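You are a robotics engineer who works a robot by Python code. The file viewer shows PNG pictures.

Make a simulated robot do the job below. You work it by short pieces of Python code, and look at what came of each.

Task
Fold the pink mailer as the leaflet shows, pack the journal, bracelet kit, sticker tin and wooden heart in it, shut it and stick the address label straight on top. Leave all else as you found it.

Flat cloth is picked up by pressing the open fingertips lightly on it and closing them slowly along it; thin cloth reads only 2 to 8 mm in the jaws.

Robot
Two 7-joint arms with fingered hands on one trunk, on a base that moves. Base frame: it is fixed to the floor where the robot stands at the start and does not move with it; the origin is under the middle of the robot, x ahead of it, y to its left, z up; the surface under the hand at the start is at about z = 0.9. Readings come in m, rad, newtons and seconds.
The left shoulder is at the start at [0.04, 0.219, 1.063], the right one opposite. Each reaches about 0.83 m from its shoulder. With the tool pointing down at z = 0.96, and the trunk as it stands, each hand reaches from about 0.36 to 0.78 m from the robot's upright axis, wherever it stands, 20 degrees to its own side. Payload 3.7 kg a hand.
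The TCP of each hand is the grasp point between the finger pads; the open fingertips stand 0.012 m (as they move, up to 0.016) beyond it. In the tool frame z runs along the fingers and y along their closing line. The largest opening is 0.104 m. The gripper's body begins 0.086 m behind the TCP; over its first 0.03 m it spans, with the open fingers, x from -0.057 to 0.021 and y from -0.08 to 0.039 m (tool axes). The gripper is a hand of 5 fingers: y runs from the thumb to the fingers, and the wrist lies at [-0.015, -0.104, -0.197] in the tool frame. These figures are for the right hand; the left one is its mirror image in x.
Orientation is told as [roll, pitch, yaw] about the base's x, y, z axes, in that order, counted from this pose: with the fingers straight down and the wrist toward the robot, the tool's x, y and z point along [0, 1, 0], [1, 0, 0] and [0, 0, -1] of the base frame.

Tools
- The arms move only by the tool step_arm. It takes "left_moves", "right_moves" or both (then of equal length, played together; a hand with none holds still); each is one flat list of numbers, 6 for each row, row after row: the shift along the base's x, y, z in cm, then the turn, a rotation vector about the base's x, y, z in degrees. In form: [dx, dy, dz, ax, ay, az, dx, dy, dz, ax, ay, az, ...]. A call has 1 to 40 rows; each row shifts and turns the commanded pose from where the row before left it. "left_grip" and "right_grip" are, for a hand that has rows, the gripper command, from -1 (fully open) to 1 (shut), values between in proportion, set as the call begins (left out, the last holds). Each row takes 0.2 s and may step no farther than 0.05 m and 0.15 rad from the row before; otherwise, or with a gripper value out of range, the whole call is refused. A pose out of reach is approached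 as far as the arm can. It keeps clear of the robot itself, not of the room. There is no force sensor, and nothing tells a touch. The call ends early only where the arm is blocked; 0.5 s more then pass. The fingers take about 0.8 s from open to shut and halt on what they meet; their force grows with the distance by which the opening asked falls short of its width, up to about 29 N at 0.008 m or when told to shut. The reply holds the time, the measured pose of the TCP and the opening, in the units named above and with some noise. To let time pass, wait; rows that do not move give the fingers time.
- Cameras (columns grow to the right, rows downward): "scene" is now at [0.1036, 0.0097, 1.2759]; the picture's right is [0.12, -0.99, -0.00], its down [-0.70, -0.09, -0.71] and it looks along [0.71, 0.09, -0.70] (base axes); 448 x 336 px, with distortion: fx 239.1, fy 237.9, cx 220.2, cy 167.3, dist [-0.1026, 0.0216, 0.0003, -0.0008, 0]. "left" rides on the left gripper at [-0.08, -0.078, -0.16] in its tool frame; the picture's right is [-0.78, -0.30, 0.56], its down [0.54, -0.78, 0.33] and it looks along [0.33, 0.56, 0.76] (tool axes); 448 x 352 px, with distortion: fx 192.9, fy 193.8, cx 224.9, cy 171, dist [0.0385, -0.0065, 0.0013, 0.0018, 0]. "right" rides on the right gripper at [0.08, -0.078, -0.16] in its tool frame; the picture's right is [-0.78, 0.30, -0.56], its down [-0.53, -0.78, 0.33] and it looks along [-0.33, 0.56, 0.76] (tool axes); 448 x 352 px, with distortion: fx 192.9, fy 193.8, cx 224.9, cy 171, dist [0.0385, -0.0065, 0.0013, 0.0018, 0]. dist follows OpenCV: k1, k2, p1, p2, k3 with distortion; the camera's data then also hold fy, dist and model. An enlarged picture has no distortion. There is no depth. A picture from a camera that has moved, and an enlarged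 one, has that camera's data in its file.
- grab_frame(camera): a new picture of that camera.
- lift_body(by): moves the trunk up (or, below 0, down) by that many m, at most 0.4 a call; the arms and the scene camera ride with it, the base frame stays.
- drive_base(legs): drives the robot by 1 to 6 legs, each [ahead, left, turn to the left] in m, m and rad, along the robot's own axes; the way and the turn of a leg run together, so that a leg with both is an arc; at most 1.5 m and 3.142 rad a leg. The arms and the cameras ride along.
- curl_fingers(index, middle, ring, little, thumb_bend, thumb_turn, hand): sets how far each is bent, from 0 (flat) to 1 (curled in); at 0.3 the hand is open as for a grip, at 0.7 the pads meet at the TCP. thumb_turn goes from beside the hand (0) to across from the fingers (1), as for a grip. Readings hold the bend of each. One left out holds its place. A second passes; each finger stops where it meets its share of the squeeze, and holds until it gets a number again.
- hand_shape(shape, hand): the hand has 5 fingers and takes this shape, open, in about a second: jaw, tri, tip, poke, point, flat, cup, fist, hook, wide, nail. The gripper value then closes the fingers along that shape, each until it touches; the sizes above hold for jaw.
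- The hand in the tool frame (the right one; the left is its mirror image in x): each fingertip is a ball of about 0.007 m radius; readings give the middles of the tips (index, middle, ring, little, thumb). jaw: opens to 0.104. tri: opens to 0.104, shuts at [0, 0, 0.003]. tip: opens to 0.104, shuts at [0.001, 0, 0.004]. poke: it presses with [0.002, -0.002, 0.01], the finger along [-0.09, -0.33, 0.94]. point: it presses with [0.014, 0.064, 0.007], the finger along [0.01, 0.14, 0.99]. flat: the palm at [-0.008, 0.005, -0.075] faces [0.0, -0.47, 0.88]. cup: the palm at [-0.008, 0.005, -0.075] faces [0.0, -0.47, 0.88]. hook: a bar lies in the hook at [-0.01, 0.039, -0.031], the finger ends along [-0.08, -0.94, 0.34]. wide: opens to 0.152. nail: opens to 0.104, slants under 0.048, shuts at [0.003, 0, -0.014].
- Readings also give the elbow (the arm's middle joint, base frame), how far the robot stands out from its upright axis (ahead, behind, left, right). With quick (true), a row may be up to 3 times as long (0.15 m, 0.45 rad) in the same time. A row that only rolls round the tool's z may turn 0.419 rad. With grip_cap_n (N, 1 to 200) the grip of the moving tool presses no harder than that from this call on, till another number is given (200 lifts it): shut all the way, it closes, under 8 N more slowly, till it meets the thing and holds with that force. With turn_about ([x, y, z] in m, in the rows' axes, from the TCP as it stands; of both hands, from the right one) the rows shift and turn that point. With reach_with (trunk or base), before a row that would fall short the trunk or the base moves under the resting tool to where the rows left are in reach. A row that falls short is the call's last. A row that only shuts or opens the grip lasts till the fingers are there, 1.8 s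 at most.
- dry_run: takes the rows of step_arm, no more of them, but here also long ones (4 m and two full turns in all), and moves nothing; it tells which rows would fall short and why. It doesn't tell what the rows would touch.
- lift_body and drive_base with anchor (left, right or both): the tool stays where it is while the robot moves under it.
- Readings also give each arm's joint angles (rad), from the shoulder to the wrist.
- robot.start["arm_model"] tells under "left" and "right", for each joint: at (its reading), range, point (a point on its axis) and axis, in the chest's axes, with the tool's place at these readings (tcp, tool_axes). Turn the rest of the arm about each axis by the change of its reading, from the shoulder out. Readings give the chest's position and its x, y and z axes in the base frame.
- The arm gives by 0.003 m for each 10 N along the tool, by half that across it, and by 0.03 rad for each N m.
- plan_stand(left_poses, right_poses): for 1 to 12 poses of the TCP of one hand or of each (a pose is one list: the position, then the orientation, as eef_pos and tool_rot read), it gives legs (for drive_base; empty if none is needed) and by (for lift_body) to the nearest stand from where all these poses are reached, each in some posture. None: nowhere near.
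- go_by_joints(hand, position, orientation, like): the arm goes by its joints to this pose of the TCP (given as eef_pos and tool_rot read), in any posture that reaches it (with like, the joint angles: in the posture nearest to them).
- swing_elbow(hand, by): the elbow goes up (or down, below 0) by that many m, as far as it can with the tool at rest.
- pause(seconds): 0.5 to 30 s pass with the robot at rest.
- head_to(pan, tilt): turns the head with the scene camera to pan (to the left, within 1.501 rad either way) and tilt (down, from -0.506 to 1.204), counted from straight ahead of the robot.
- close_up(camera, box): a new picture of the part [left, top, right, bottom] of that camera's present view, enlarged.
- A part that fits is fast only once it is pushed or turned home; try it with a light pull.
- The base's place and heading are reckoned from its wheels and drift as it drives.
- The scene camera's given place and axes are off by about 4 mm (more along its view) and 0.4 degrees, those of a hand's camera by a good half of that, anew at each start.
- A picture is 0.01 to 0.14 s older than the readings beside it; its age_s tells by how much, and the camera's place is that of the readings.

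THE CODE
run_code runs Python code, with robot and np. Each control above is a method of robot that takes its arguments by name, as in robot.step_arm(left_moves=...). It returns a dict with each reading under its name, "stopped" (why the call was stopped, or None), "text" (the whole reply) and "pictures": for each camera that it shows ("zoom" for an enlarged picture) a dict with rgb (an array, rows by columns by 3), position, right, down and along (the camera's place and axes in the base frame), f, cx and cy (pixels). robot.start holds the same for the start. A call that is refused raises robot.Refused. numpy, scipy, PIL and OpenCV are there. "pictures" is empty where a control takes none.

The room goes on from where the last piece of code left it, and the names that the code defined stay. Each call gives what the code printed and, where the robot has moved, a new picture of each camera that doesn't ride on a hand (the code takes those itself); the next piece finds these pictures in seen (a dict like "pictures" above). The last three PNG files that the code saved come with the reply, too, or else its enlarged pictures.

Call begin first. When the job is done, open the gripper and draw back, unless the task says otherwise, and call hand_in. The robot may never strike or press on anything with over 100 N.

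Request:
begin()

```text
The code runs in /workdir/runs/start0.
t: 0.0
left_eef_pos: [0.5719, 0.1411, 1.1561]
left_tool_rot: [0.0, -0.001, -0.001]
left_grip_width: 0.1036
left_shape: jaw
left_bend: [0.3, 0.3, 0.3, 0.3, 0.3, 0.97]
left_fingertips: [[-0.0057, 0.058, 0.003], [0.0099, 0.0589, 0.004], [0.0282, 0.0596, 0.0], [0.0426, 0.0568, -0.0191], [-0.0002, -0.0594, 0.002]]
left_joint angles: [1.852, 0.379, -0.979, 1.232, 1.084, -1.854, 0.682]
left_elbow: [0.3284, 0.3186, 1.156]
right_eef_pos: [0.3795, -0.1956, 1.1512]
right_tool_rot: [0.0, 0.0, -0.002]
right_grip_width: 0.1035
right_shape: jaw
right_bend: [0.3, 0.3, 0.3, 0.3, 0.3, 0.97]
right_fingertips: [[0.0064, 0.058, 0.0027], [-0.0112, 0.0589, 0.004], [-0.0281, 0.0591, -0.0003], [-0.0436, 0.057, -0.0187], [-0.0001, -0.0589, 0.0023]]
right_joint angles: [-0.059, 2.426, 0.756, 1.976, 2.103, -1.216, 0.901]
right_elbow: [0.0674, -0.4181, 1.3079]
trunk travel left (down, up): [-0.3, 0.171]
robot x, y, heading: [0.0028, 0.004, 0.003]
stands out: [0.649, 0.398, 0.4, 0.495]
chest position: [0.0001, -0.0009, 1.0628]
chest axes: [[1.0, 0.0, -0.0013], [0.0, 1.0, 0.0004], [0.0013, -0.0004, 1.0]]
head pan, tilt: [0.124, 0.778]
at 0 s; pictures: scene
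```

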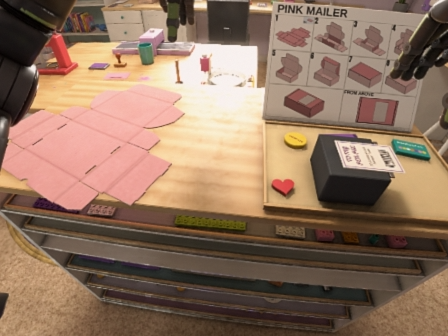

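```python
print(robot.start.keys())
print(robot.start['arm_model'])
r=robot.close_up(camera='scene', box=[260,0,430,130])
print(r.keys()); print({k:(v if k!='rgb' else v.shape) for k,v in r['pictures']['zoom'].items()})
r=robot.close_up(camera='scene', box=[0,70,200,220])
r=robot.close_up(camera='scene', box=[255,110,448,230])
```

```text
dict_keys(['stopped', 'text', 't', 'left_eef_pos', 'left_tool_rot', 'left_grip_width', 'left_shape', 'left_bend', 'left_fingertips', 'left_joint angles', 'left_elbow', 'right_eef_pos', 'right_tool_rot', 'right_grip_width', 'right_shape', 'right_bend', 'right_fingertips', 'right_joint angles', 'right_elbow', 'trunk travel left (down, up)', 'robot x, y, heading', 'stands out', 'chest position', 'chest axes', 'head pan, tilt', 'pictures', 'arm_model'])
{'left': {'at': [1.85232, 0.37821, -0.97896, 1.23185, 1.0842, -1.85337, 0.68242], 'range': [[-1.15192, 2.96706], [-0.40143, 2.56563], [-2.56563, 2.56563], [0.03491, 2.51327], [-2.86234, 2.86234], [-2.00713, 2.00713], [-3.00197, 3.00197]], 'point': [[0.0386, 0.1511, 0.0006], [0.0386, 0.2196, 0.0005], [0.1236, 0.2548, 0.0252], [0.3245, 0.3213, 0.0952], [0.3804, 0.2768, 0.1589], [0.4655, 0.1565, 0.2928], [0.4987, 0.1565, 0.2489]], 'axis': [[0.0, -1.0, 0.0004], [-0.2791, 0.0004, 0.9603], [-0.8924, -0.3693, -0.2592], [0.4294, -0.5188, -0.7393], [-0.4274, 0.6044, -0.6724], [-0.5024, -0.7771, -0.3791], [-0.6026, 0.0002, 0.798]], 'slides': [False, False, False, False, False, False, False], 'tcp': [0.5702, 0.1414, 0.0957], 'tool_axes': [[-0.0012, 1.0, -0.0012], [1.0, 0.0012, 0.001], [0.001, -0.0012, -1.0]]}, 'right': {'at': [-0.05917, 2.42671, 0.75538, 1.97659, 2.1033, -1.21702, 0.90076], 'range': [[-1.15192, 2.96706], [-0.40143, 2.56563], [-2.56563, 2.56563], [0.03491, 2.51327], [-2.86234, 2.86234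], [-2.00713, 2.00713], [-3.00197, 3.00197]], 'point': [[0.0386, -0.1502, 0.0007], [0.0386, -0.2187, 0.0007], [0.0428, -0.281, 0.0725], [0.0676, -0.4161, 0.2481], [0.1375, -0.3553, 0.2723], [0.2718, -0.209, 0.2873], [0.305, -0.2091, 0.2435]], 'axis': [[0.0, -1.0, 0.0004], [-0.9983, 0.0, 0.0579], [0.0437, -0.6551, 0.7542], [-0.6568, 0.55, 0.5158], [0.6744, 0.7345, 0.0756], [0.624, -0.6217, 0.4733], [0.6038, -0.0008, -0.7971]], 'slides': [False, False, False, False, False, False, False], 'tcp': [0.3767, -0.1942, 0.0903], 'tool_axes': [[0.0012, 1.0, 0.0], [1.0, -0.0012, 0.0025], [0.0025, 0.0, -1.0]]}}
dict_keys(['stopped', 'text', '2.20 times; it has an f, cx and cy of its own', 'pictures'])
{'position': array([0.1036, 0.0097, 1.2759]), 'right': array([ 1.244e-01, -9.922e-01, -6.000e-04]), 'down': array([-0.6973, -0.087 , -0.7115]), 'along': array([ 0.7059,  0.0889, -0.7027]), 'f': 525.0, 'cx': -79.5, 'cy': 415.4, 'age_s': 0.018, 'rgb': (333, 448, 3)}
at 0 s; pictures: 002_zoom.png, 003_zoom.png, 004_zoom.png
```

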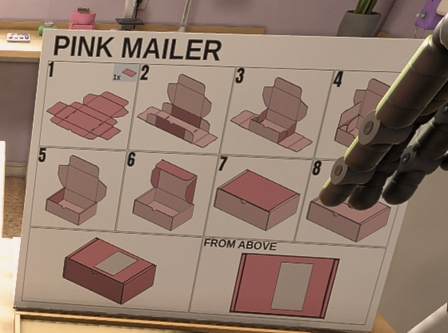

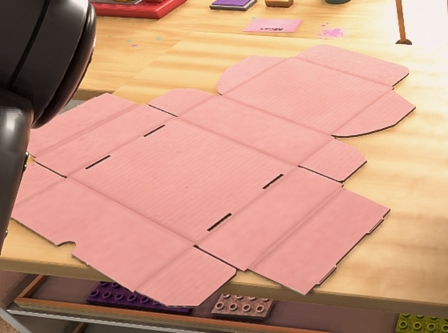

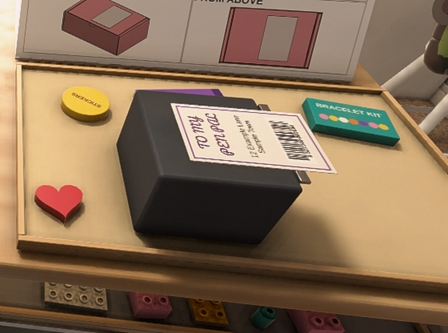

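```python
from PIL import Image
import cv2, time
def save(p,name,scale=1):
    im=Image.fromarray(p['rgb'] if isinstance(p,dict) else p)
    if scale!=1: im=im.resize((int(im.width*scale),int(im.height*scale)),Image.LANCZOS)
    im.save(name)
a=robot.grab_frame(camera='left')['pictures']['left']
b=robot.grab_frame(camera='right')['pictures']['right']
c=robot.grab_frame(camera='scene')['pictures']['scene']
print({k:v for k,v in a.items() if k!='rgb'})
print({k:v for k,v in c.items() if k!='rgb'})
save(a,'l.png',2);save(b,'r.png',2);save(c,'s.png',2)
```

```text
{'position': array([0.4941, 0.06  , 1.3156]), 'right': array([-0.2963, -0.7771, -0.5553]), 'down': array([-0.7781,  0.5336, -0.3316]), 'along': array([ 0.5539,  0.3337, -0.7627]), 'f': 192.9, 'cx': 224.9, 'cy': 171.0, 'fy': 193.8, 'dist': array([ 0.0385, -0.0065,  0.0013,  0.0018,  0.    ]), 'model': 'radial', 'age_s': 0.025}
{'position': array([0.1036, 0.0097, 1.2759]), 'right': array([ 1.244e-01, -9.922e-01, -6.000e-04]), 'down': array([-0.6973, -0.087 , -0.7115]), 'along': array([ 0.7059,  0.0889, -0.7027]), 'f': 239.1, 'cx': 220.2, 'cy': 167.3, 'fy': 237.9, 'dist': array([-0.1026,  0.0216,  0.0003, -0.0008,  0.    ]), 'model': 'radial', 'age_s': 0.018}
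at 0 s; pictures: l.png, r.png, s.png
```

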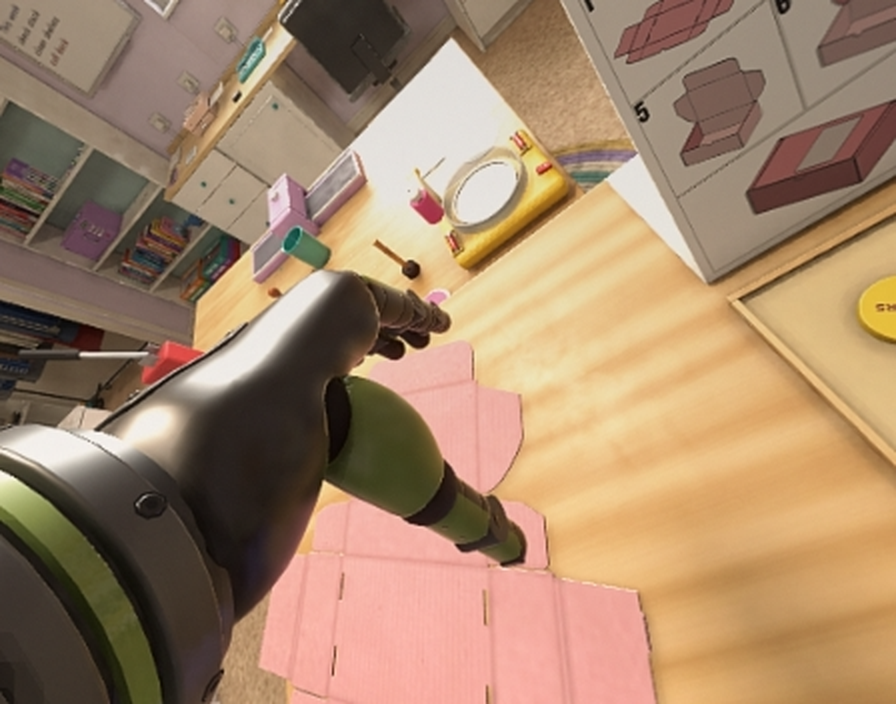

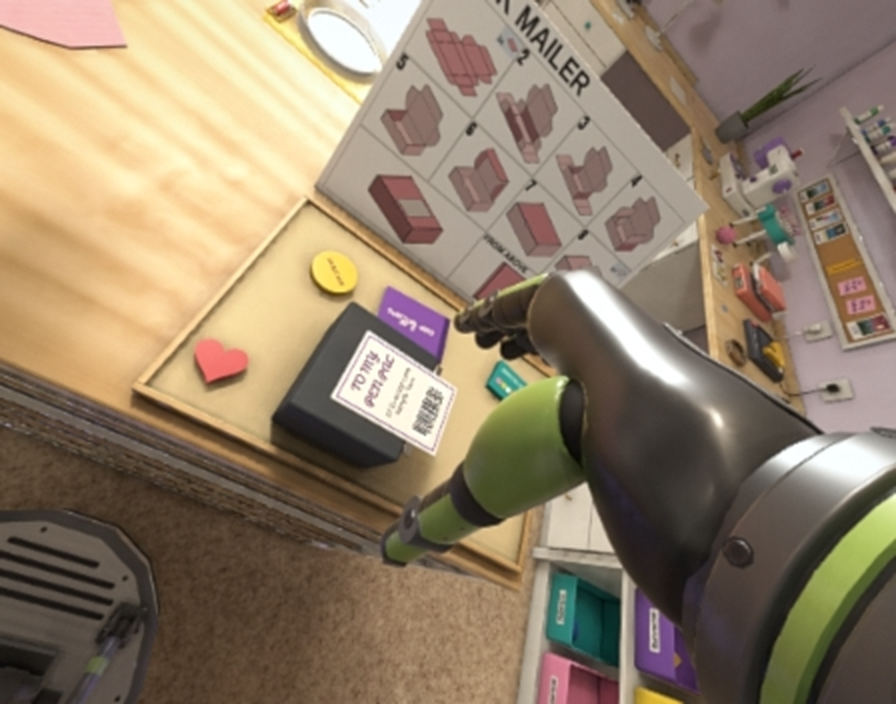

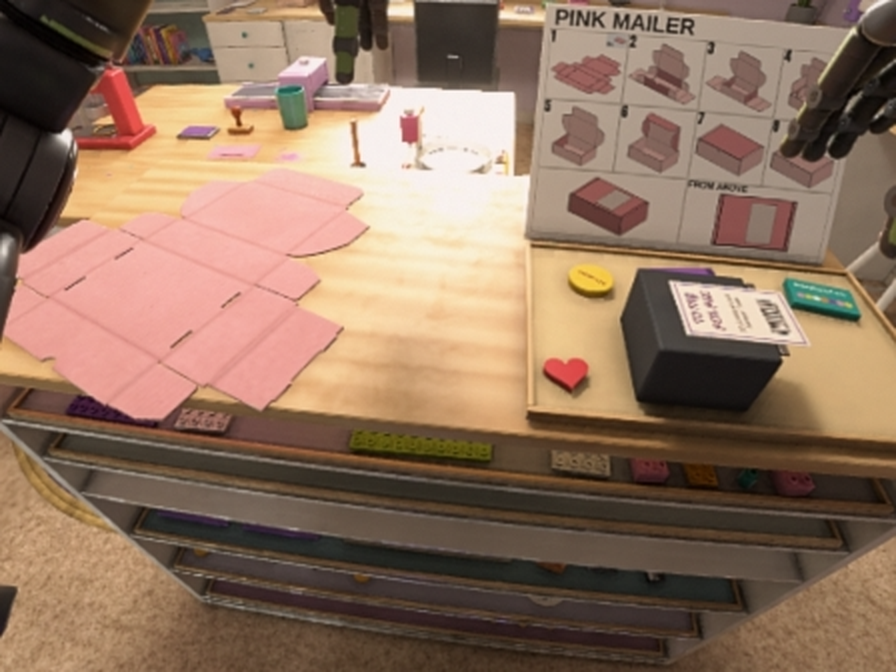

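```python
from scipy.spatial.transform import Rotation as Rot
np.set_printoptions(precision=4,suppress=True,linewidth=160)
R0=np.array([[0,1,0],[1,0,0],[0,0,-1.]]).T
def rpy2R(r): return Rot.from_euler('xyz',r).as_matrix()@R0
def R2rpy(R): return Rot.from_matrix(R@R0.T).as_euler('xyz')
def Rx(d): return Rot.from_euler('x',d,degrees=True).as_matrix()
def Ry(d): return Rot.from_euler('y',d,degrees=True).as_matrix()
def Rz(d): return Rot.from_euler('z',d,degrees=True).as_matrix()
S=dict(robot.start)
CMD={h:(np.array(S[h+'_eef_pos']),rpy2R(S[h+'_tool_rot'])) for h in('left','right')}
def upd(r):
    for k,v in r.items():
        if k not in('pictures',): S[k]=v
    return r
def pose(h): return np.array(S[h+'_eef_pos']),rpy2R(S[h+'_tool_rot'])
def sync(h=None):
    for hh in ([h] if h else ['left','right']): CMD[hh]=pose(hh)
def st(hs=('left','right')):
    for h in hs: print(h,np.array(S[h+'_eef_pos']),np.degrees(S[h+'_tool_rot']).round(1),'w',S[h+'_grip_width'],'elb',S[h+'_elbow'],'q',S[h+'_joint angles'])
    print('t',S['t'],'stopped',S['stopped'],'base',S['robot x, y, heading'],'chest',S['chest position'])
def rows_between(p0,Ra,p1,Rb,n):
    dp=(np.array(p1)-p0)/n*100
    rv=Rot.from_matrix(Rb@Ra.T).as_rotvec(degrees=True)/n
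    return [list(dp)+list(rv)]*n
def nrows(p0,Ra,p1,Rb,step,astep):
    d=np.linalg.norm(np.array(p1)-p0); a=Rot.from_matrix(Rb@Ra.T).magnitude()
    return int(max(1,np.ceil(d/step-1e-6),np.ceil(a/astep-1e-6)))
def undist(cam,uv):
    uv=np.atleast_2d(np.array(uv,float))
    K=np.array([[cam['f'],0,cam['cx']],[0,cam.get('fy',cam['f']),cam['cy']],[0,0,1]])
    if 'dist' in cam:
        return cv2.undistortPointsIter(uv.reshape(-1,1,2),K,np.array(cam['dist']),None,None,(3,50,1e-9)).reshape(-1,2)
    return (uv-[cam['cx'],cam['cy']])/cam['f']
def ray(cam,uv):
    n=undist(cam,uv)
    d=n[:,:1]*cam['right']+n[:,1:]*cam['down']+cam['along']
    return d/np.linalg.norm(d,axis=1,keepdims=True)
def onz(cam,uv,z):
    d=ray(cam,uv); t=(z-cam['position'][2])/d[:,2]
    return cam['position']+d*t[:,None]
def proj(cam,P):
    P=np.atleast_2d(np.array(P,float))-cam['position']
    x=P@cam['right'];y=P@cam['down'];z=P@cam['along']
    x=x/z;y=y/z
    if 'dist' in cam:
        k1,k2,p1,p2,k3=cam['dist'];r2=x*x+y*y;f=1+k1*r2+k2*r2**2+k3*r2**3
        x,y=x*f+2*p1*x*y+p2*(r2+2*x*x),y*f+p1*(r2+2*y*y)+2*p2*x*y
    return np.c_[cam['f']*x+cam['cx'],cam.get('fy',cam['f'])*y+cam['cy']]
def tri(obs):
    A=np.zeros((3,3));b=np.zeros(3)
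    for cam,uv in obs:
        d=ray(cam,uv)[0];M=np.eye(3)-np.outer(d,d);A+=M;b+=M@cam['position']
    P=np.linalg.solve(A,b)
    return P,[np.round(np.linalg.norm(np.cross(P-c['position'],ray(c,uv)[0])),4) for c,uv in obs]
def grab(c): return robot.grab_frame(camera=c)['pictures'][c]
def zoom(c,box): return robot.close_up(camera=c,box=[int(x) for x in box])['pictures']['zoom']
print(robot.dry_run(right_moves=[-5,-15,0,0,0,0])['text'])
r=upd(robot.step_arm(right_moves=[-1,-3,0,0,0,0]*5)); print(r['text']); sync()
```

```text
every row is in reach
right fingertips at the last pose, as now bent (base frame): [[0.387, -0.339, 1.149], [0.388, -0.356, 1.148], [0.387, -0.373, 1.152], [0.385, -0.388, 1.171], [0.27, -0.345, 1.15]]
t: 2.2
left_eef_pos: [0.5737, 0.1396, 1.1545]
left_tool_rot: [0.0, 0.001, -0.001]
left_grip_width: 0.1036
left_shape: jaw
left_bend: [0.3, 0.3, 0.3, 0.3, 0.3, 0.97]
left_fingertips: [[-0.0057, 0.058, 0.003], [0.0099, 0.0589, 0.004], [0.0282, 0.0596, 0.0], [0.0426, 0.0568, -0.0191], [-0.0002, -0.0594, 0.002]]
left_joint angles: [1.852, 0.379, -0.979, 1.232, 1.084, -1.854, 0.682]
left_elbow: [0.3284, 0.3186, 1.156]
right_eef_pos: [0.3277, -0.3453, 1.1528]
right_tool_rot: [0.002, 0.0, -0.002]
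right_grip_width: 0.1039
right_shape: jaw
right_bend: [0.3, 0.3, 0.3, 0.3, 0.3, 0.97]
right_fingertips: [[0.0064, 0.058, 0.0027], [-0.0112, 0.0589, 0.004], [-0.0281, 0.0591, -0.0003], [-0.0436, 0.057, -0.0187], [-0.0001, -0.0589, 0.0023]]
right_joint angles: [0.223, 1.943, 0.618, 1.986, 1.948, -1.581, 0.606]
right_elbow: [0.0286, -0.5113, 1.1941]
right joints allow a turn about the tool's z of: [1.745, -2.094]
trunk travel left (down, up): [-0.3, 0.171]
robot x, y, heading: [0.0028, 0.004, 0.003]
stands out: [0.649, 0.398, 0.399, 0.587]
chest position: [0.0001, -0.0012, 1.0625]
chest axes: [[1.0, 0.0, -0.001], [0.0, 1.0, 0.001], [0.001, -0.001, 1.0]]
head pan, tilt: [0.124, 0.778]
at 2 s; pictures: scene
```

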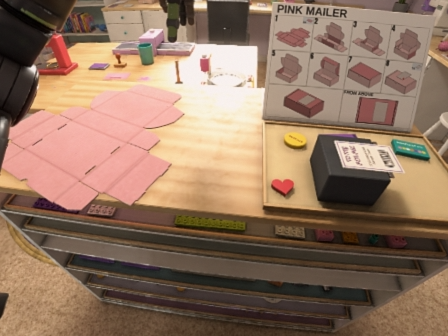

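```python
ims=[]
for box in ([270,12,352,52],[348,18,430,60],[265,48,347,88],[345,54,427,96],[262,84,344,126],[336,88,418,130]):
    z=zoom('scene',box); ims.append(z['rgb']); print(z['rgb'].shape)
H=max(i.shape[0] for i in ims);W=max(i.shape[1] for i in ims)
def tile(ims,nc):
    H=max(i.shape[0] for i in ims);W=max(i.shape[1] for i in ims)
    nr=(len(ims)+nc-1)//nc
    out=np.zeros((nr*H,nc*W,3),np.uint8)
    for k,i in enumerate(ims):
        out[(k//nc)*H:(k//nc)*H+i.shape[0],(k%nc)*W:(k%nc)*W+i.shape[1]]=i
    return out
save(tile(ims,2),'t.png',1.6)
```

```text
(333, 448, 3)
(333, 448, 3)
(333, 448, 3)
(333, 448, 3)
(333, 448, 3)
(333, 448, 3)
at 2 s; pictures: t.png
```

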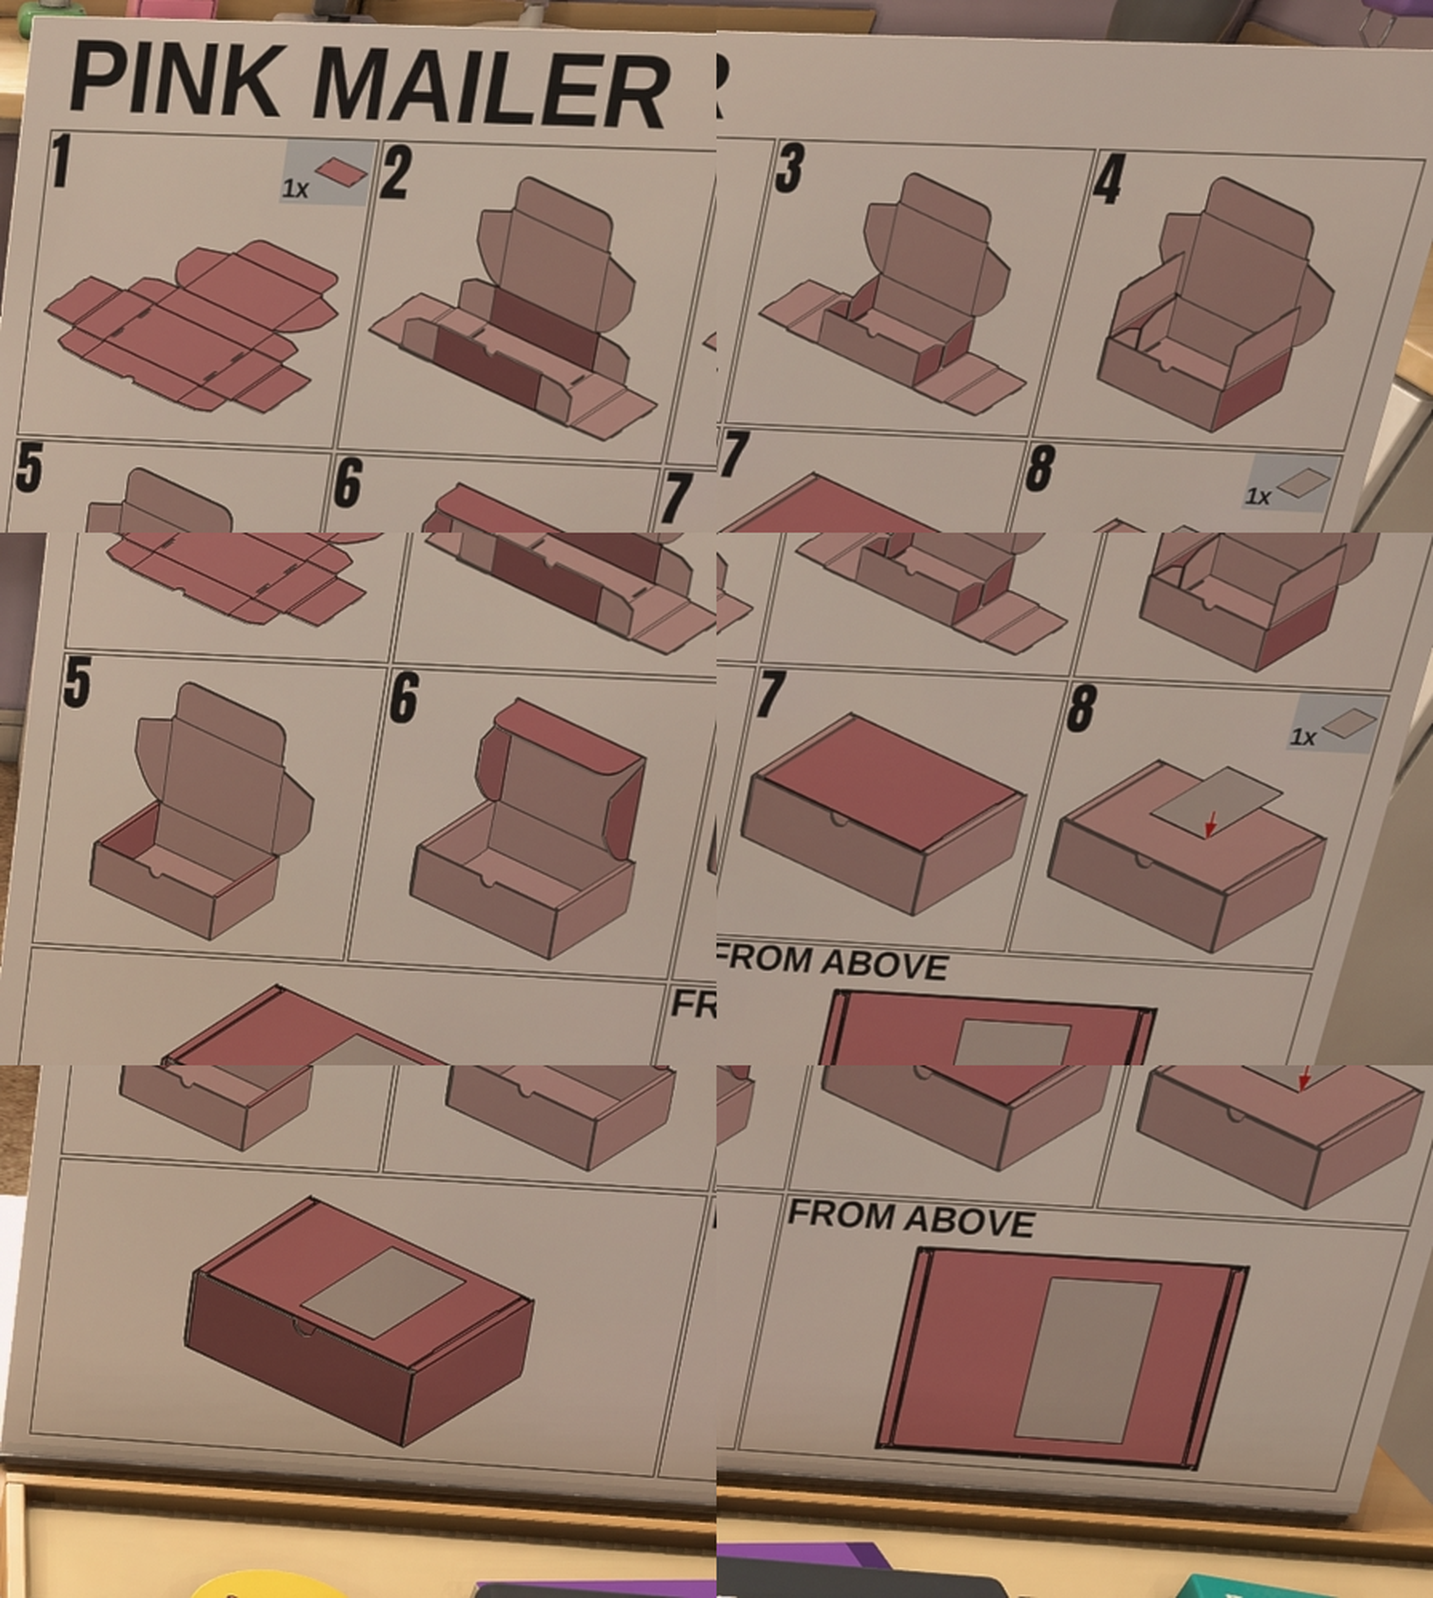

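```python
def move(L=None,R=None,step=0.03,astep=0.12,lg=None,rg=None,n=None,hold=0,**kw):
    # L,R: (pos,Rmat) or list of such; None entries keep
    tg={'left':L,'right':R}
    tg={h:(v if isinstance(v,list) else [v]) for h,v in tg.items() if v is not None}
    m=max(len(v) for v in tg.values())
    cur={h:CMD[h] for h in tg}
    rows={h:[] for h in tg}; poses={h:[] for h in tg}
    for i in range(m):
        nx={}
        for h,v in tg.items():
            p,Rm=v[min(i,len(v)-1)]
            nx[h]=(cur[h][0] if p is None else np.array(p,float),cur[h][1] if Rm is None else Rm)
        k=n or max(nrows(*cur[h],*nx[h],step,astep) for h in tg)
        for h in tg: rows[h]+=rows_between(*cur[h],*nx[h],k)
        cur=nx
    for h in tg: rows[h]+=[[0]*6]*hold
    N=len(next(iter(rows.values())))
    for s in range(0,N,40):
        a=dict(kw)
        for h in tg:
            a[h+'_moves']=[float(x) for row in rows[h][s:s+40] for x in row]
        if lg is not None and 'left' in tg: a['left_grip']=lg
        if rg is not None and 'right' in tg: a['right_grip']=rg
        r=upd(robot.step_arm(**a))
        if r['stopped']:
            print('STOPPED',r['stopped']); sync(); return r
    for h in tg:
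        CMD[h]=cur[h]
        p,Rm=pose(h); e=p-cur[h][0]; ea=np.degrees(Rot.from_matrix(Rm@cur[h][1].T).magnitude())
        if np.linalg.norm(e)>0.004 or ea>1.5: print('  err',h,(e*1000).round(1),round(ea,1))
    return r
def ortho(cam,x0,x1,y0,y1,z,res=0.0005,grid=0.05):
    xs=np.arange(x1,x0,-res);ys=np.arange(y1,y0,-res)
    X,Y=np.meshgrid(xs,ys,indexing='ij')
    P=np.c_[X.ravel(),Y.ravel(),np.full(X.size,z)]
    uv=proj(cam,P).astype(np.float32)
    beh=((P-cam['position'])@cam['along'])<0.02
    uv[beh]=-1
    im=cv2.remap(cam['rgb'],uv[:,0].reshape(X.shape),uv[:,1].reshape(X.shape),cv2.INTER_CUBIC)
    if grid:
        for x in np.arange(np.ceil(x0/grid)*grid,x1,grid):
            r=int(round((x1-x)/res)); im[r:r+1,::4]=(0,0,255); cv2.putText(im,'%.2f'%x,(2,r-2),0,0.45,(0,0,200),1)
        for y in np.arange(np.ceil(y0/grid)*grid,y1,grid):
            c=int(round((y1-y)/res)); im[::4,c:c+1]=(0,0,255); cv2.putText(im,'%.2f'%y,(c+2,12),0,0.45,(0,0,200),1)
    return im
print(robot.dry_run(left_moves=[-25,40,0,0,0,40])['text'])
print(robot.dry_run(left_moves=[-30,45,-5,0,0,60])['text'])
```

```text
left hand would fall short: row 1 (row 1: joint 1, 6 at its end (1 is at the shoulder); short by 0.006 m and 0.017 rad; another posture of the arm reaches the last pose; with reach_with the robot looks for a place from which the rows are in reach)
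left fingertips at the last pose, as now bent (base frame): [[0.37, 0.574, 1.154], [0.36, 0.587, 1.153], [0.35, 0.601, 1.157], [0.338, 0.61, 1.176], [0.277, 0.503, 1.155]]
left hand would fall short: row 1 (row 1: joint 1, 6 at its end (1 is at the shoulder); short by 0.12 m and 0.227 rad; another posture of the arm reaches the last pose; with reach_with the robot looks for a place from which the rows are in reach)
left fingertips at the last pose, as now bent (base frame): [[0.306, 0.638, 1.104], [0.292, 0.647, 1.103], [0.278, 0.657, 1.107], [0.263, 0.662, 1.126], [0.243, 0.54, 1.105]]
at 2 s; pictures: scene
```

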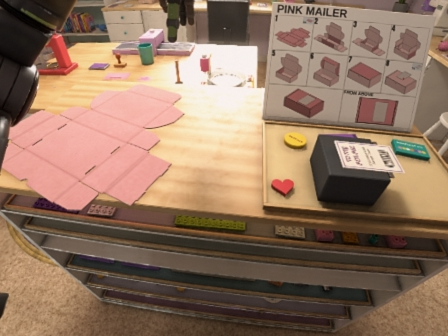

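```python
AM=robot.start['arm_model']
from scipy.optimize import least_squares
def fk(h,q,full=False):
    m=AM[h]; Rr=np.eye(3); t=np.zeros(3); pts=[];axs=[]
    for i in range(7):
        a=np.array(m['axis'][i]);a=a/np.linalg.norm(a);p=np.array(m['point'][i])
        pts.append(Rr@p+t);axs.append(Rr@a)
        th=q[i]-m['at'][i]
        K=np.array([[0,-a[2],a[1]],[a[2],0,-a[0]],[-a[1],a[0],0]])
        Ri=np.eye(3)+np.sin(th)*K+(1-np.cos(th))*K@K
        t=t+Rr@(p-Ri@p); Rr=Rr@Ri
    P=Rr@np.array(m['tcp'])+t; Rt=Rr@np.array(m['tool_axes']).T
    return (P,Rt,np.array(pts),np.array(axs)) if full else (P,Rt)
def chest(): return np.array(S['chest position']),np.array(S['chest axes']).T
def ik(h,p,Rm,q0,C=None,w=0.002,marg=0.03):
    c,Rc=C or chest(); pl=Rc.T@(np.array(p)-c); Rl=Rc.T@Rm
    rg=np.array(AM[h]['range']); lo=rg[:,0]+marg;hi=rg[:,1]-marg
    q0=np.clip(q0,lo+1e-4,hi-1e-4)
    def f(q):
        P,Rt=fk(h,q); return np.r_[P-pl,0.2*Rot.from_matrix(Rt@Rl.T).as_rotvec(),w*(q-q0)]
    s=least_squares(f,q0,bounds=(lo,hi),max_nfev=60)
    return s.x,np.linalg.norm(s.fun[:6])
q=S['right_joint angles']
print(fk('right',q),fk('left',q))
print(fk('left',np.zeros(7),True))
```

```text
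(array([ 0.3253, -0.3435,  0.0902]), array([[ 0.0003,  1.    ,  0.0009],
       [ 1.    , -0.0003,  0.0013],
       [ 0.0013,  0.0009, -1.    ]])) (array([0.3253, 0.3446, 0.09  ]), array([[-0.0003,  1.    ,  0.0009],
       [ 1.    ,  0.0003, -0.0022],
       [-0.0022,  0.0009, -1.    ]]))
(array([ 0.0045,  0.2043, -0.8298]), array([[ 0.    ,  0.7994, -0.6008],
       [ 1.    , -0.0003, -0.0003],
       [-0.0004, -0.6008, -0.7994]]), array([[ 0.0386,  0.1511,  0.0006],
       [ 0.0385,  0.2196,  0.0006],
       [ 0.0387,  0.2196, -0.0947],
       [ 0.059 ,  0.2195, -0.3166],
       [ 0.0392,  0.2194, -0.4103],
       [ 0.0395,  0.2194, -0.6094],
       [ 0.0395,  0.2194, -0.6644]]), array([[ 0.    , -1.    ,  0.0004],
       [ 1.    ,  0.    ,  0.0013],
       [-0.0013,  0.0005,  1.    ],
       [-0.    , -1.    ,  0.0005],
       [-0.0013,  0.0005,  1.    ],
       [-0.0001, -1.    ,  0.0004],
       [-0.0012,  0.0003,  1.    ]]))
at 2 s; pictures: none, as the robot has not moved
```

```python
r=upd(robot.go_by_joints(hand='left',position=[0.30,0.42,1.16],orientation=[0,0,0.3],like=[0.3,1.8,0.6,1.9,1.9,-1.55,0.6])); sync(); st()
upd(robot.head_to(pan=0.55,tilt=0.85))
c1=grab('scene'); save(c1,'s.png',2)
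save(ortho(c1,0.15,0.8,-0.05,0.7,0.9,0.0008),'o.png')
```

```text
Traceback (most recent call last):
  File "code7", line 2, in <module>
    r=upd(robot.go_by_joints(hand='left',position=[0.30,0.42,1.16],orientation=[0,0,0.3],like=[0.3,1.8,0.6,1.9,1.9,-1.55,0.6])); sync(); st()
          ~~~~~~~~~~~~~~~~~~^^^^^^^^^^^^^^^^^^^^^^^^^^^^^^^^^^^^^^^^^^^^^^^^^^^^^^^^^^^^^^^^^^^^^^^^^^^^^^^^^^^^^^^^^^^^^^^^^^
Refused: it found no way there; nothing moved
at 2 s; pictures: scene
```

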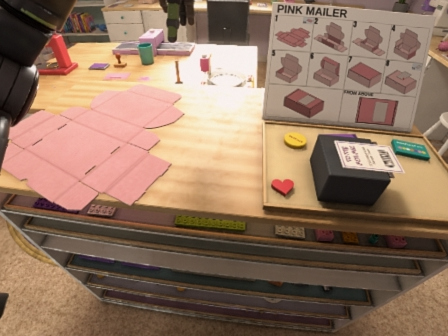

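```python
r=upd(robot.swing_elbow(hand='left',by=0.12)); sync(); st(['left'])
print(robot.dry_run(left_moves=[-22,25,0,0,0,10])['text'])
```

```text
left [0.5723 0.1391 1.157 ] [ 0.1 -0.1 -0.1] w 0.1036 elb [0.2452, 0.3313, 1.277] q [2.403, 0.421, -2.0, 1.23, 1.859, -1.306, 0.735]
t 4.1 stopped None base [0.0028, 0.004, 0.003] chest [0.0001, -0.0017, 1.0631]
every row is in reach
left fingertips at the last pose, as now bent (base frame): [[0.41, 0.395, 1.154], [0.408, 0.412, 1.153], [0.406, 0.429, 1.157], [0.401, 0.443, 1.176], [0.294, 0.381, 1.155]]
at 4 s; pictures: scene
```

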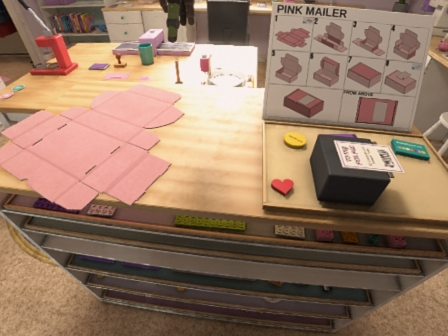

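```python
upd(robot.head_to(pan=0.6,tilt=0.8))
c1=grab('scene'); save(c1,'s.png',2)
print(c1['position'])
z1=zoom('scene',[80,50,380,275]); save(z1,'z.png',2)
save(ortho(c1,0.15,0.8,-0.05,0.7,0.9,0.0008),'o.png')
```

```text
[0.0882 0.0448 1.2748]
at 5 s; pictures: scene, s.png, z.png, o.png
```

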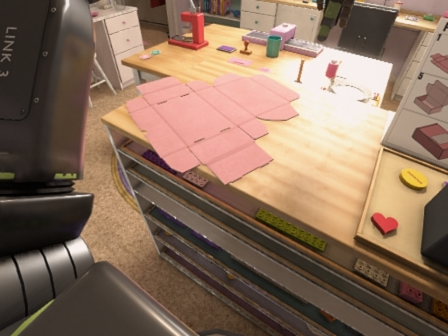

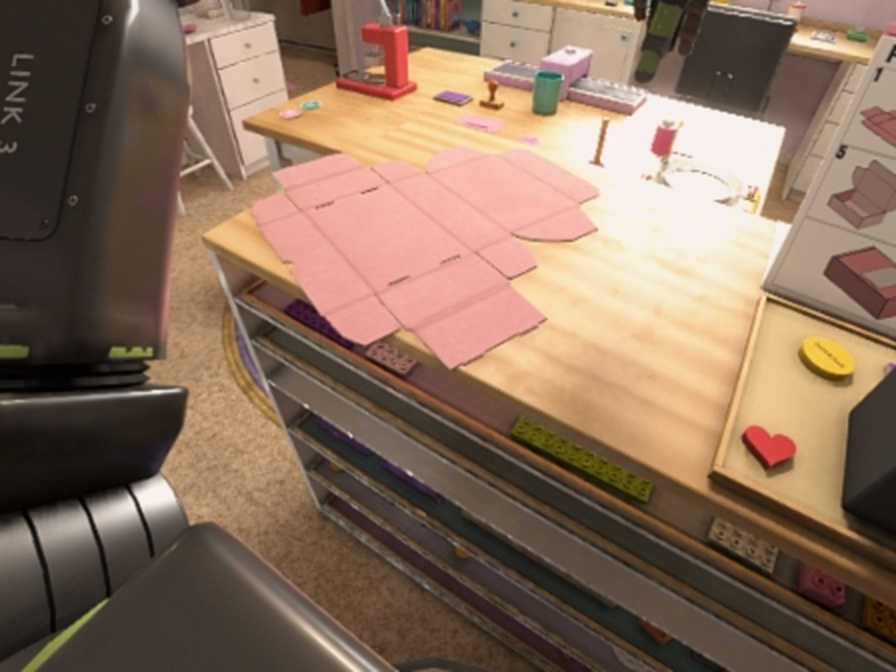

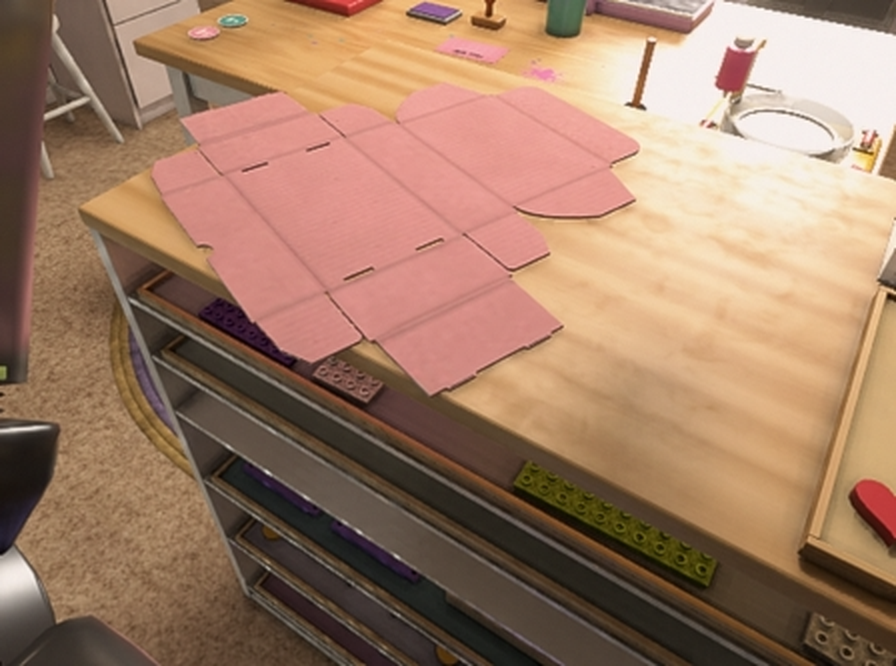

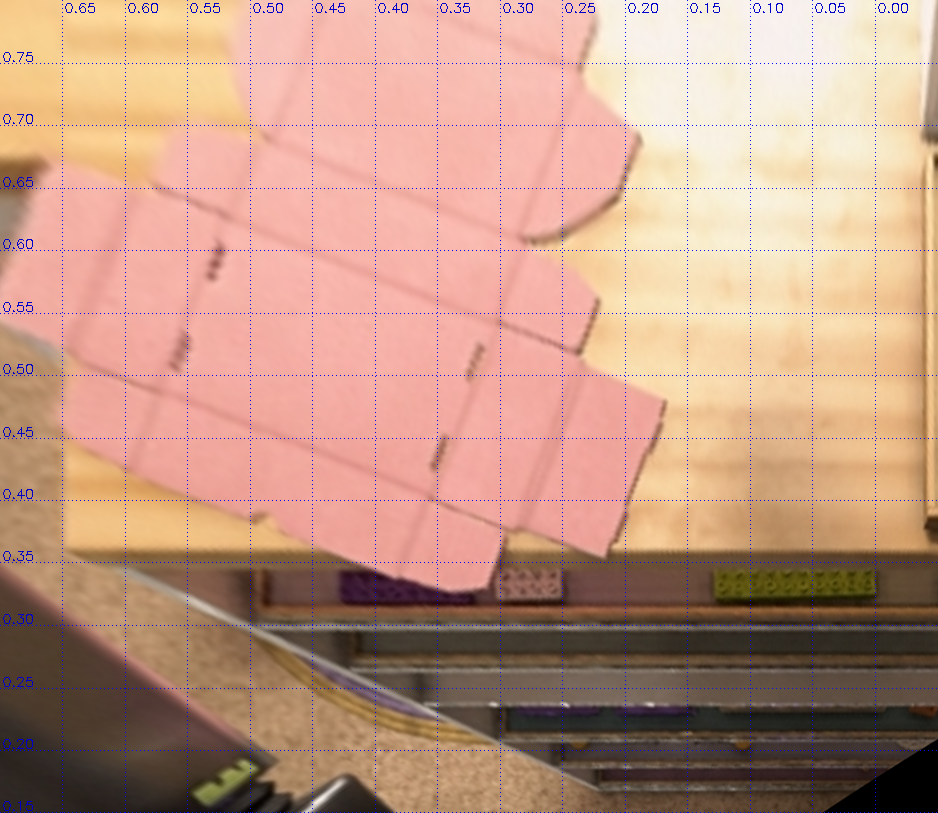

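```python
za=zoom('scene',[190,110,290,185]); zb=zoom('scene',[215,65,315,140]); zc=zoom('scene',[115,65,215,140]); zd=zoom('scene',[125,110,225,185])
save(tile([za['rgb'],zb['rgb'],zc['rgb'],zd['rgb']],2),'t.png',1.6)
a=grab('left'); zl=zoom('left',[200,220,376,352]); save(zl,'zl.png',2)
```

```text
at 5 s; pictures: t.png, zl.png
```

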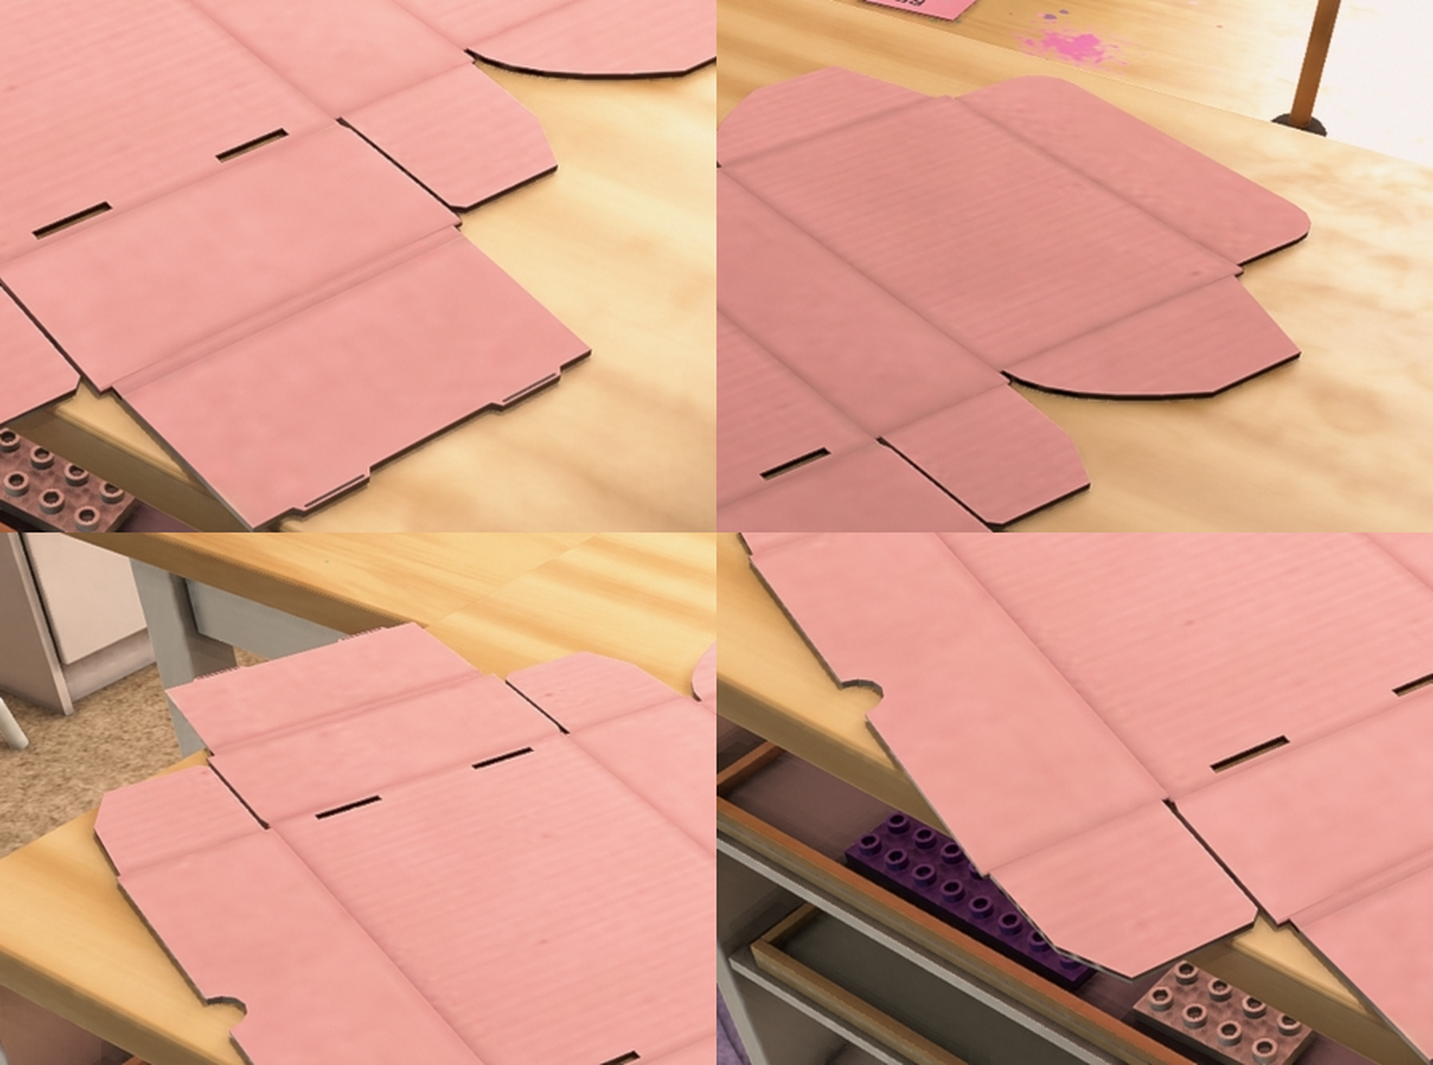

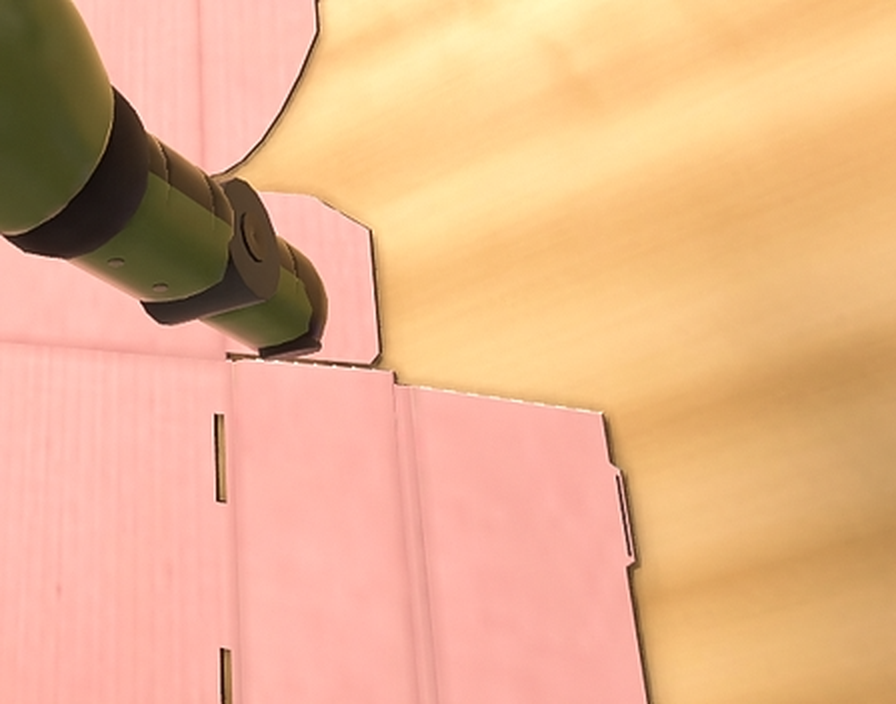

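```python
for p,q in [((591,351),(604,412)),((557,166),(371,230)),((285,130),(219,414)),((461,222),(393,371)),((110,204),(226,649))]:
    print(tri([(za,np.array(p)/1.6),(zl,np.array(q)/2)]))
upd(robot.head_to(pan=-0.35,tilt=0.85))
c2=grab('scene'); zt=zoom('scene',[110,60,350,240]); save(zt,'zt.png',2)
b=grab('right'); save(b,'r.png',2)
```

```text
(array([0.4726, 0.1618, 0.9054]), [np.float64(0.0023), np.float64(0.0023)])
(array([0.5509, 0.2127, 0.9072]), [np.float64(0.0025), np.float64(0.0025)])
(array([0.5125, 0.3034, 0.9079]), [np.float64(0.0032), np.float64(0.0032)])
(array([0.5048, 0.2265, 0.9063]), [np.float64(0.0024), np.float64(0.0024)])
(array([0.4424, 0.3305, 0.9074]), [np.float64(0.0033), np.float64(0.0033)])
at 7 s; pictures: scene, zt.png, r.png
```

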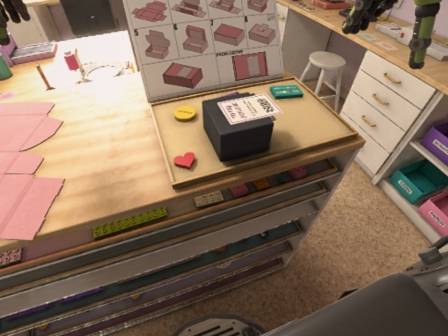

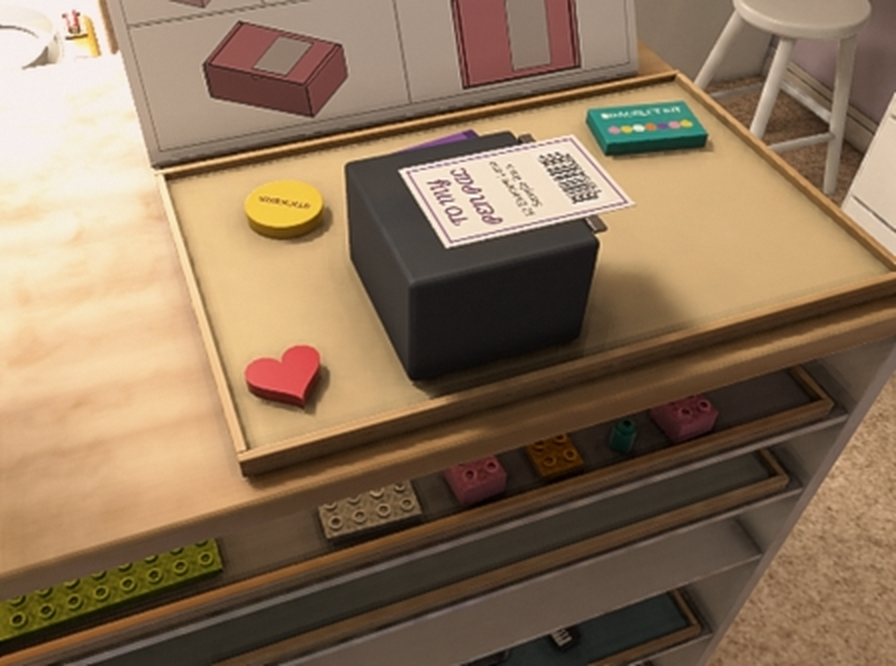

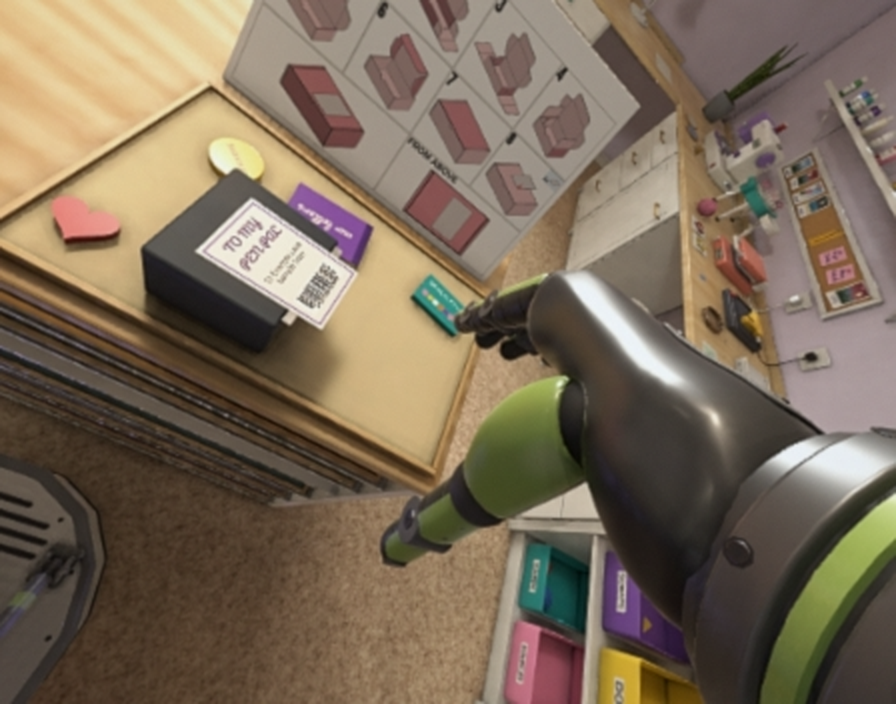

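```python
upd(robot.lift_body(by=0.15)); 
upd(robot.drive_base(legs=[[0,0.36,0]])); sync(); st()
upd(robot.head_to(pan=0.0,tilt=0.9))
c3=grab('scene'); print(c3['position'])
save(ortho(c3,0.25,0.95,-0.1,0.8,0.905,0.0009),'o.png')
```

```text
left [0.5736 0.5108 1.3057] [-0.1  0.1 -0.1] w 0.1036 elb [0.2458, 0.7038, 1.4296] q [2.412, 0.419, -2.012, 1.23, 1.869, -1.3, 0.733]
right [0.3265 0.0258 1.3025] [ 0.   0.2 -0.3] w 0.1039 elb [0.0259, -0.1386, 1.3413] q [0.222, 1.948, 0.623, 1.981, 1.951, -1.583, 0.604]
t 12.4 stopped None base [0.0021, 0.3691, -0.002] chest [-0.0009, 0.3711, 1.2127]
[0.0974 0.3689 1.4155]
at 14 s; pictures: scene, o.png
```

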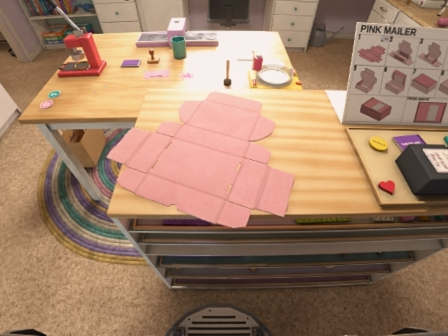

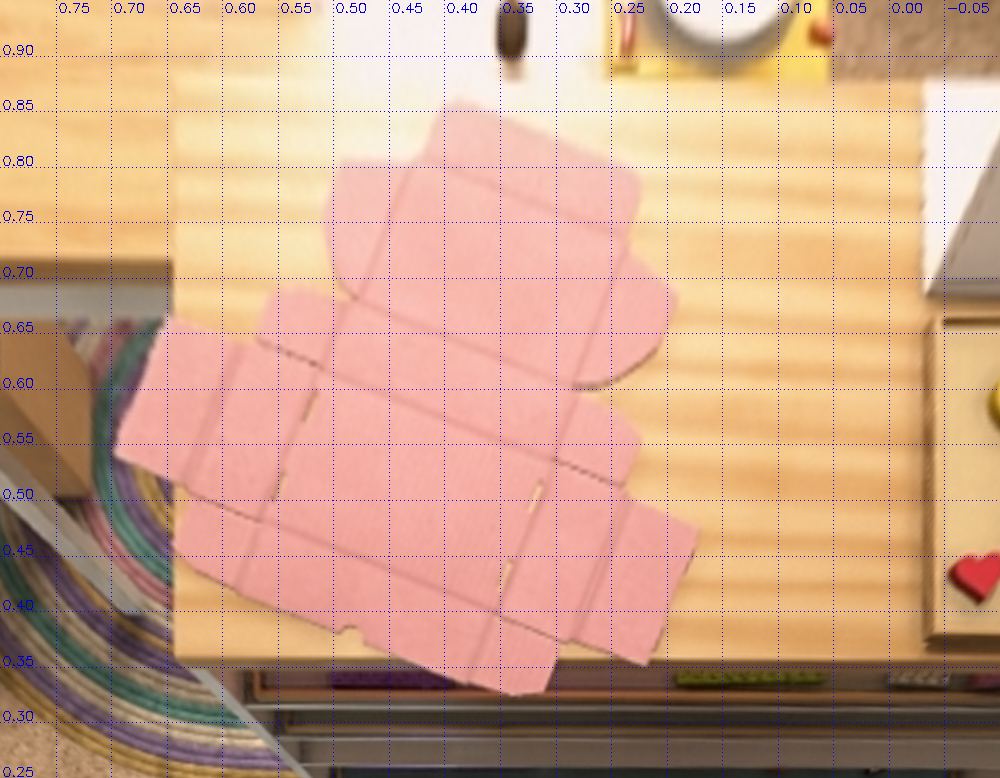

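```python
def zoom_at(c,P,half=40,cam=None):
    cam=cam or grab(c)
    u,v=proj(cam,P)[0]; H,W=cam['rgb'].shape[:2]
    hw=half;hh=half*H/W
    u=np.clip(u,hw,W-hw);v=np.clip(v,hh,H-hh)
    return zoom(c,[u-hw,v-hh,u+hw,v+hh])
def mosaic(cams,O,ang,u0,u1,v0,v1,z,res=0.0005,grid=0.05):
    # u: ahead (image up), v: left ; frame origin O(xy), yaw ang deg
    us=np.arange(u1,u0,-res);vs=np.arange(v1,v0,-res)
    U,V=np.meshgrid(us,vs,indexing='ij'); ca,sa=np.cos(np.radians(ang)),np.sin(np.radians(ang))
    P=np.c_[O[0]+ca*U.ravel()-sa*V.ravel(),O[1]+sa*U.ravel()+ca*V.ravel(),np.full(U.size,z)]
    acc=np.zeros(U.shape+(3,));W=np.zeros(U.shape)
    for cam in cams:
        uv=proj(cam,P).astype(np.float32);h,w=cam['rgb'].shape[:2]
        wt=np.clip(np.minimum(np.minimum(uv[:,0]-1,w-2-uv[:,0]),np.minimum(uv[:,1]-1,h-2-uv[:,1])),0,30).reshape(U.shape)*cam['f']**3
        im=cv2.remap(cam['rgb'],uv[:,0].reshape(U.shape),uv[:,1].reshape(U.shape),cv2.INTER_CUBIC)
        acc+=im*wt[...,None];W+=wt
    im=(acc/np.maximum(W,1e-9)[...,None]).astype(np.uint8)
    if grid:
        for x in np.arange(np.ceil(u0/grid)*grid,u1,grid):
            r=int(round((u1-x)/res)); im[r:r+1,::6]=(0,0,255); cv2.putText(im,'%.2f'%x,(2,r-2),0,0.45,(0,0,200),1)
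        for y in np.arange(np.ceil(v0/grid)*grid,v1,grid):
            c=int(round((v1-y)/res)); im[::6,c:c+1]=(0,0,255); cv2.putText(im,'%.2f'%y,(c+2,12),0,0.45,(0,0,200),1)
    return im
cams=[c3]+[zoom_at('scene',[x,y,0.905],45,c3) for x in(0.39,0.51,0.64,0.78) for y in (0.24,0.42,0.60)]
save(mosaic(cams,(0.509,0.432),-21.3,-0.17,0.37,-0.28,0.28,0.905,0.0004),'o.png')
```

```text
at 14 s; pictures: o.png
```

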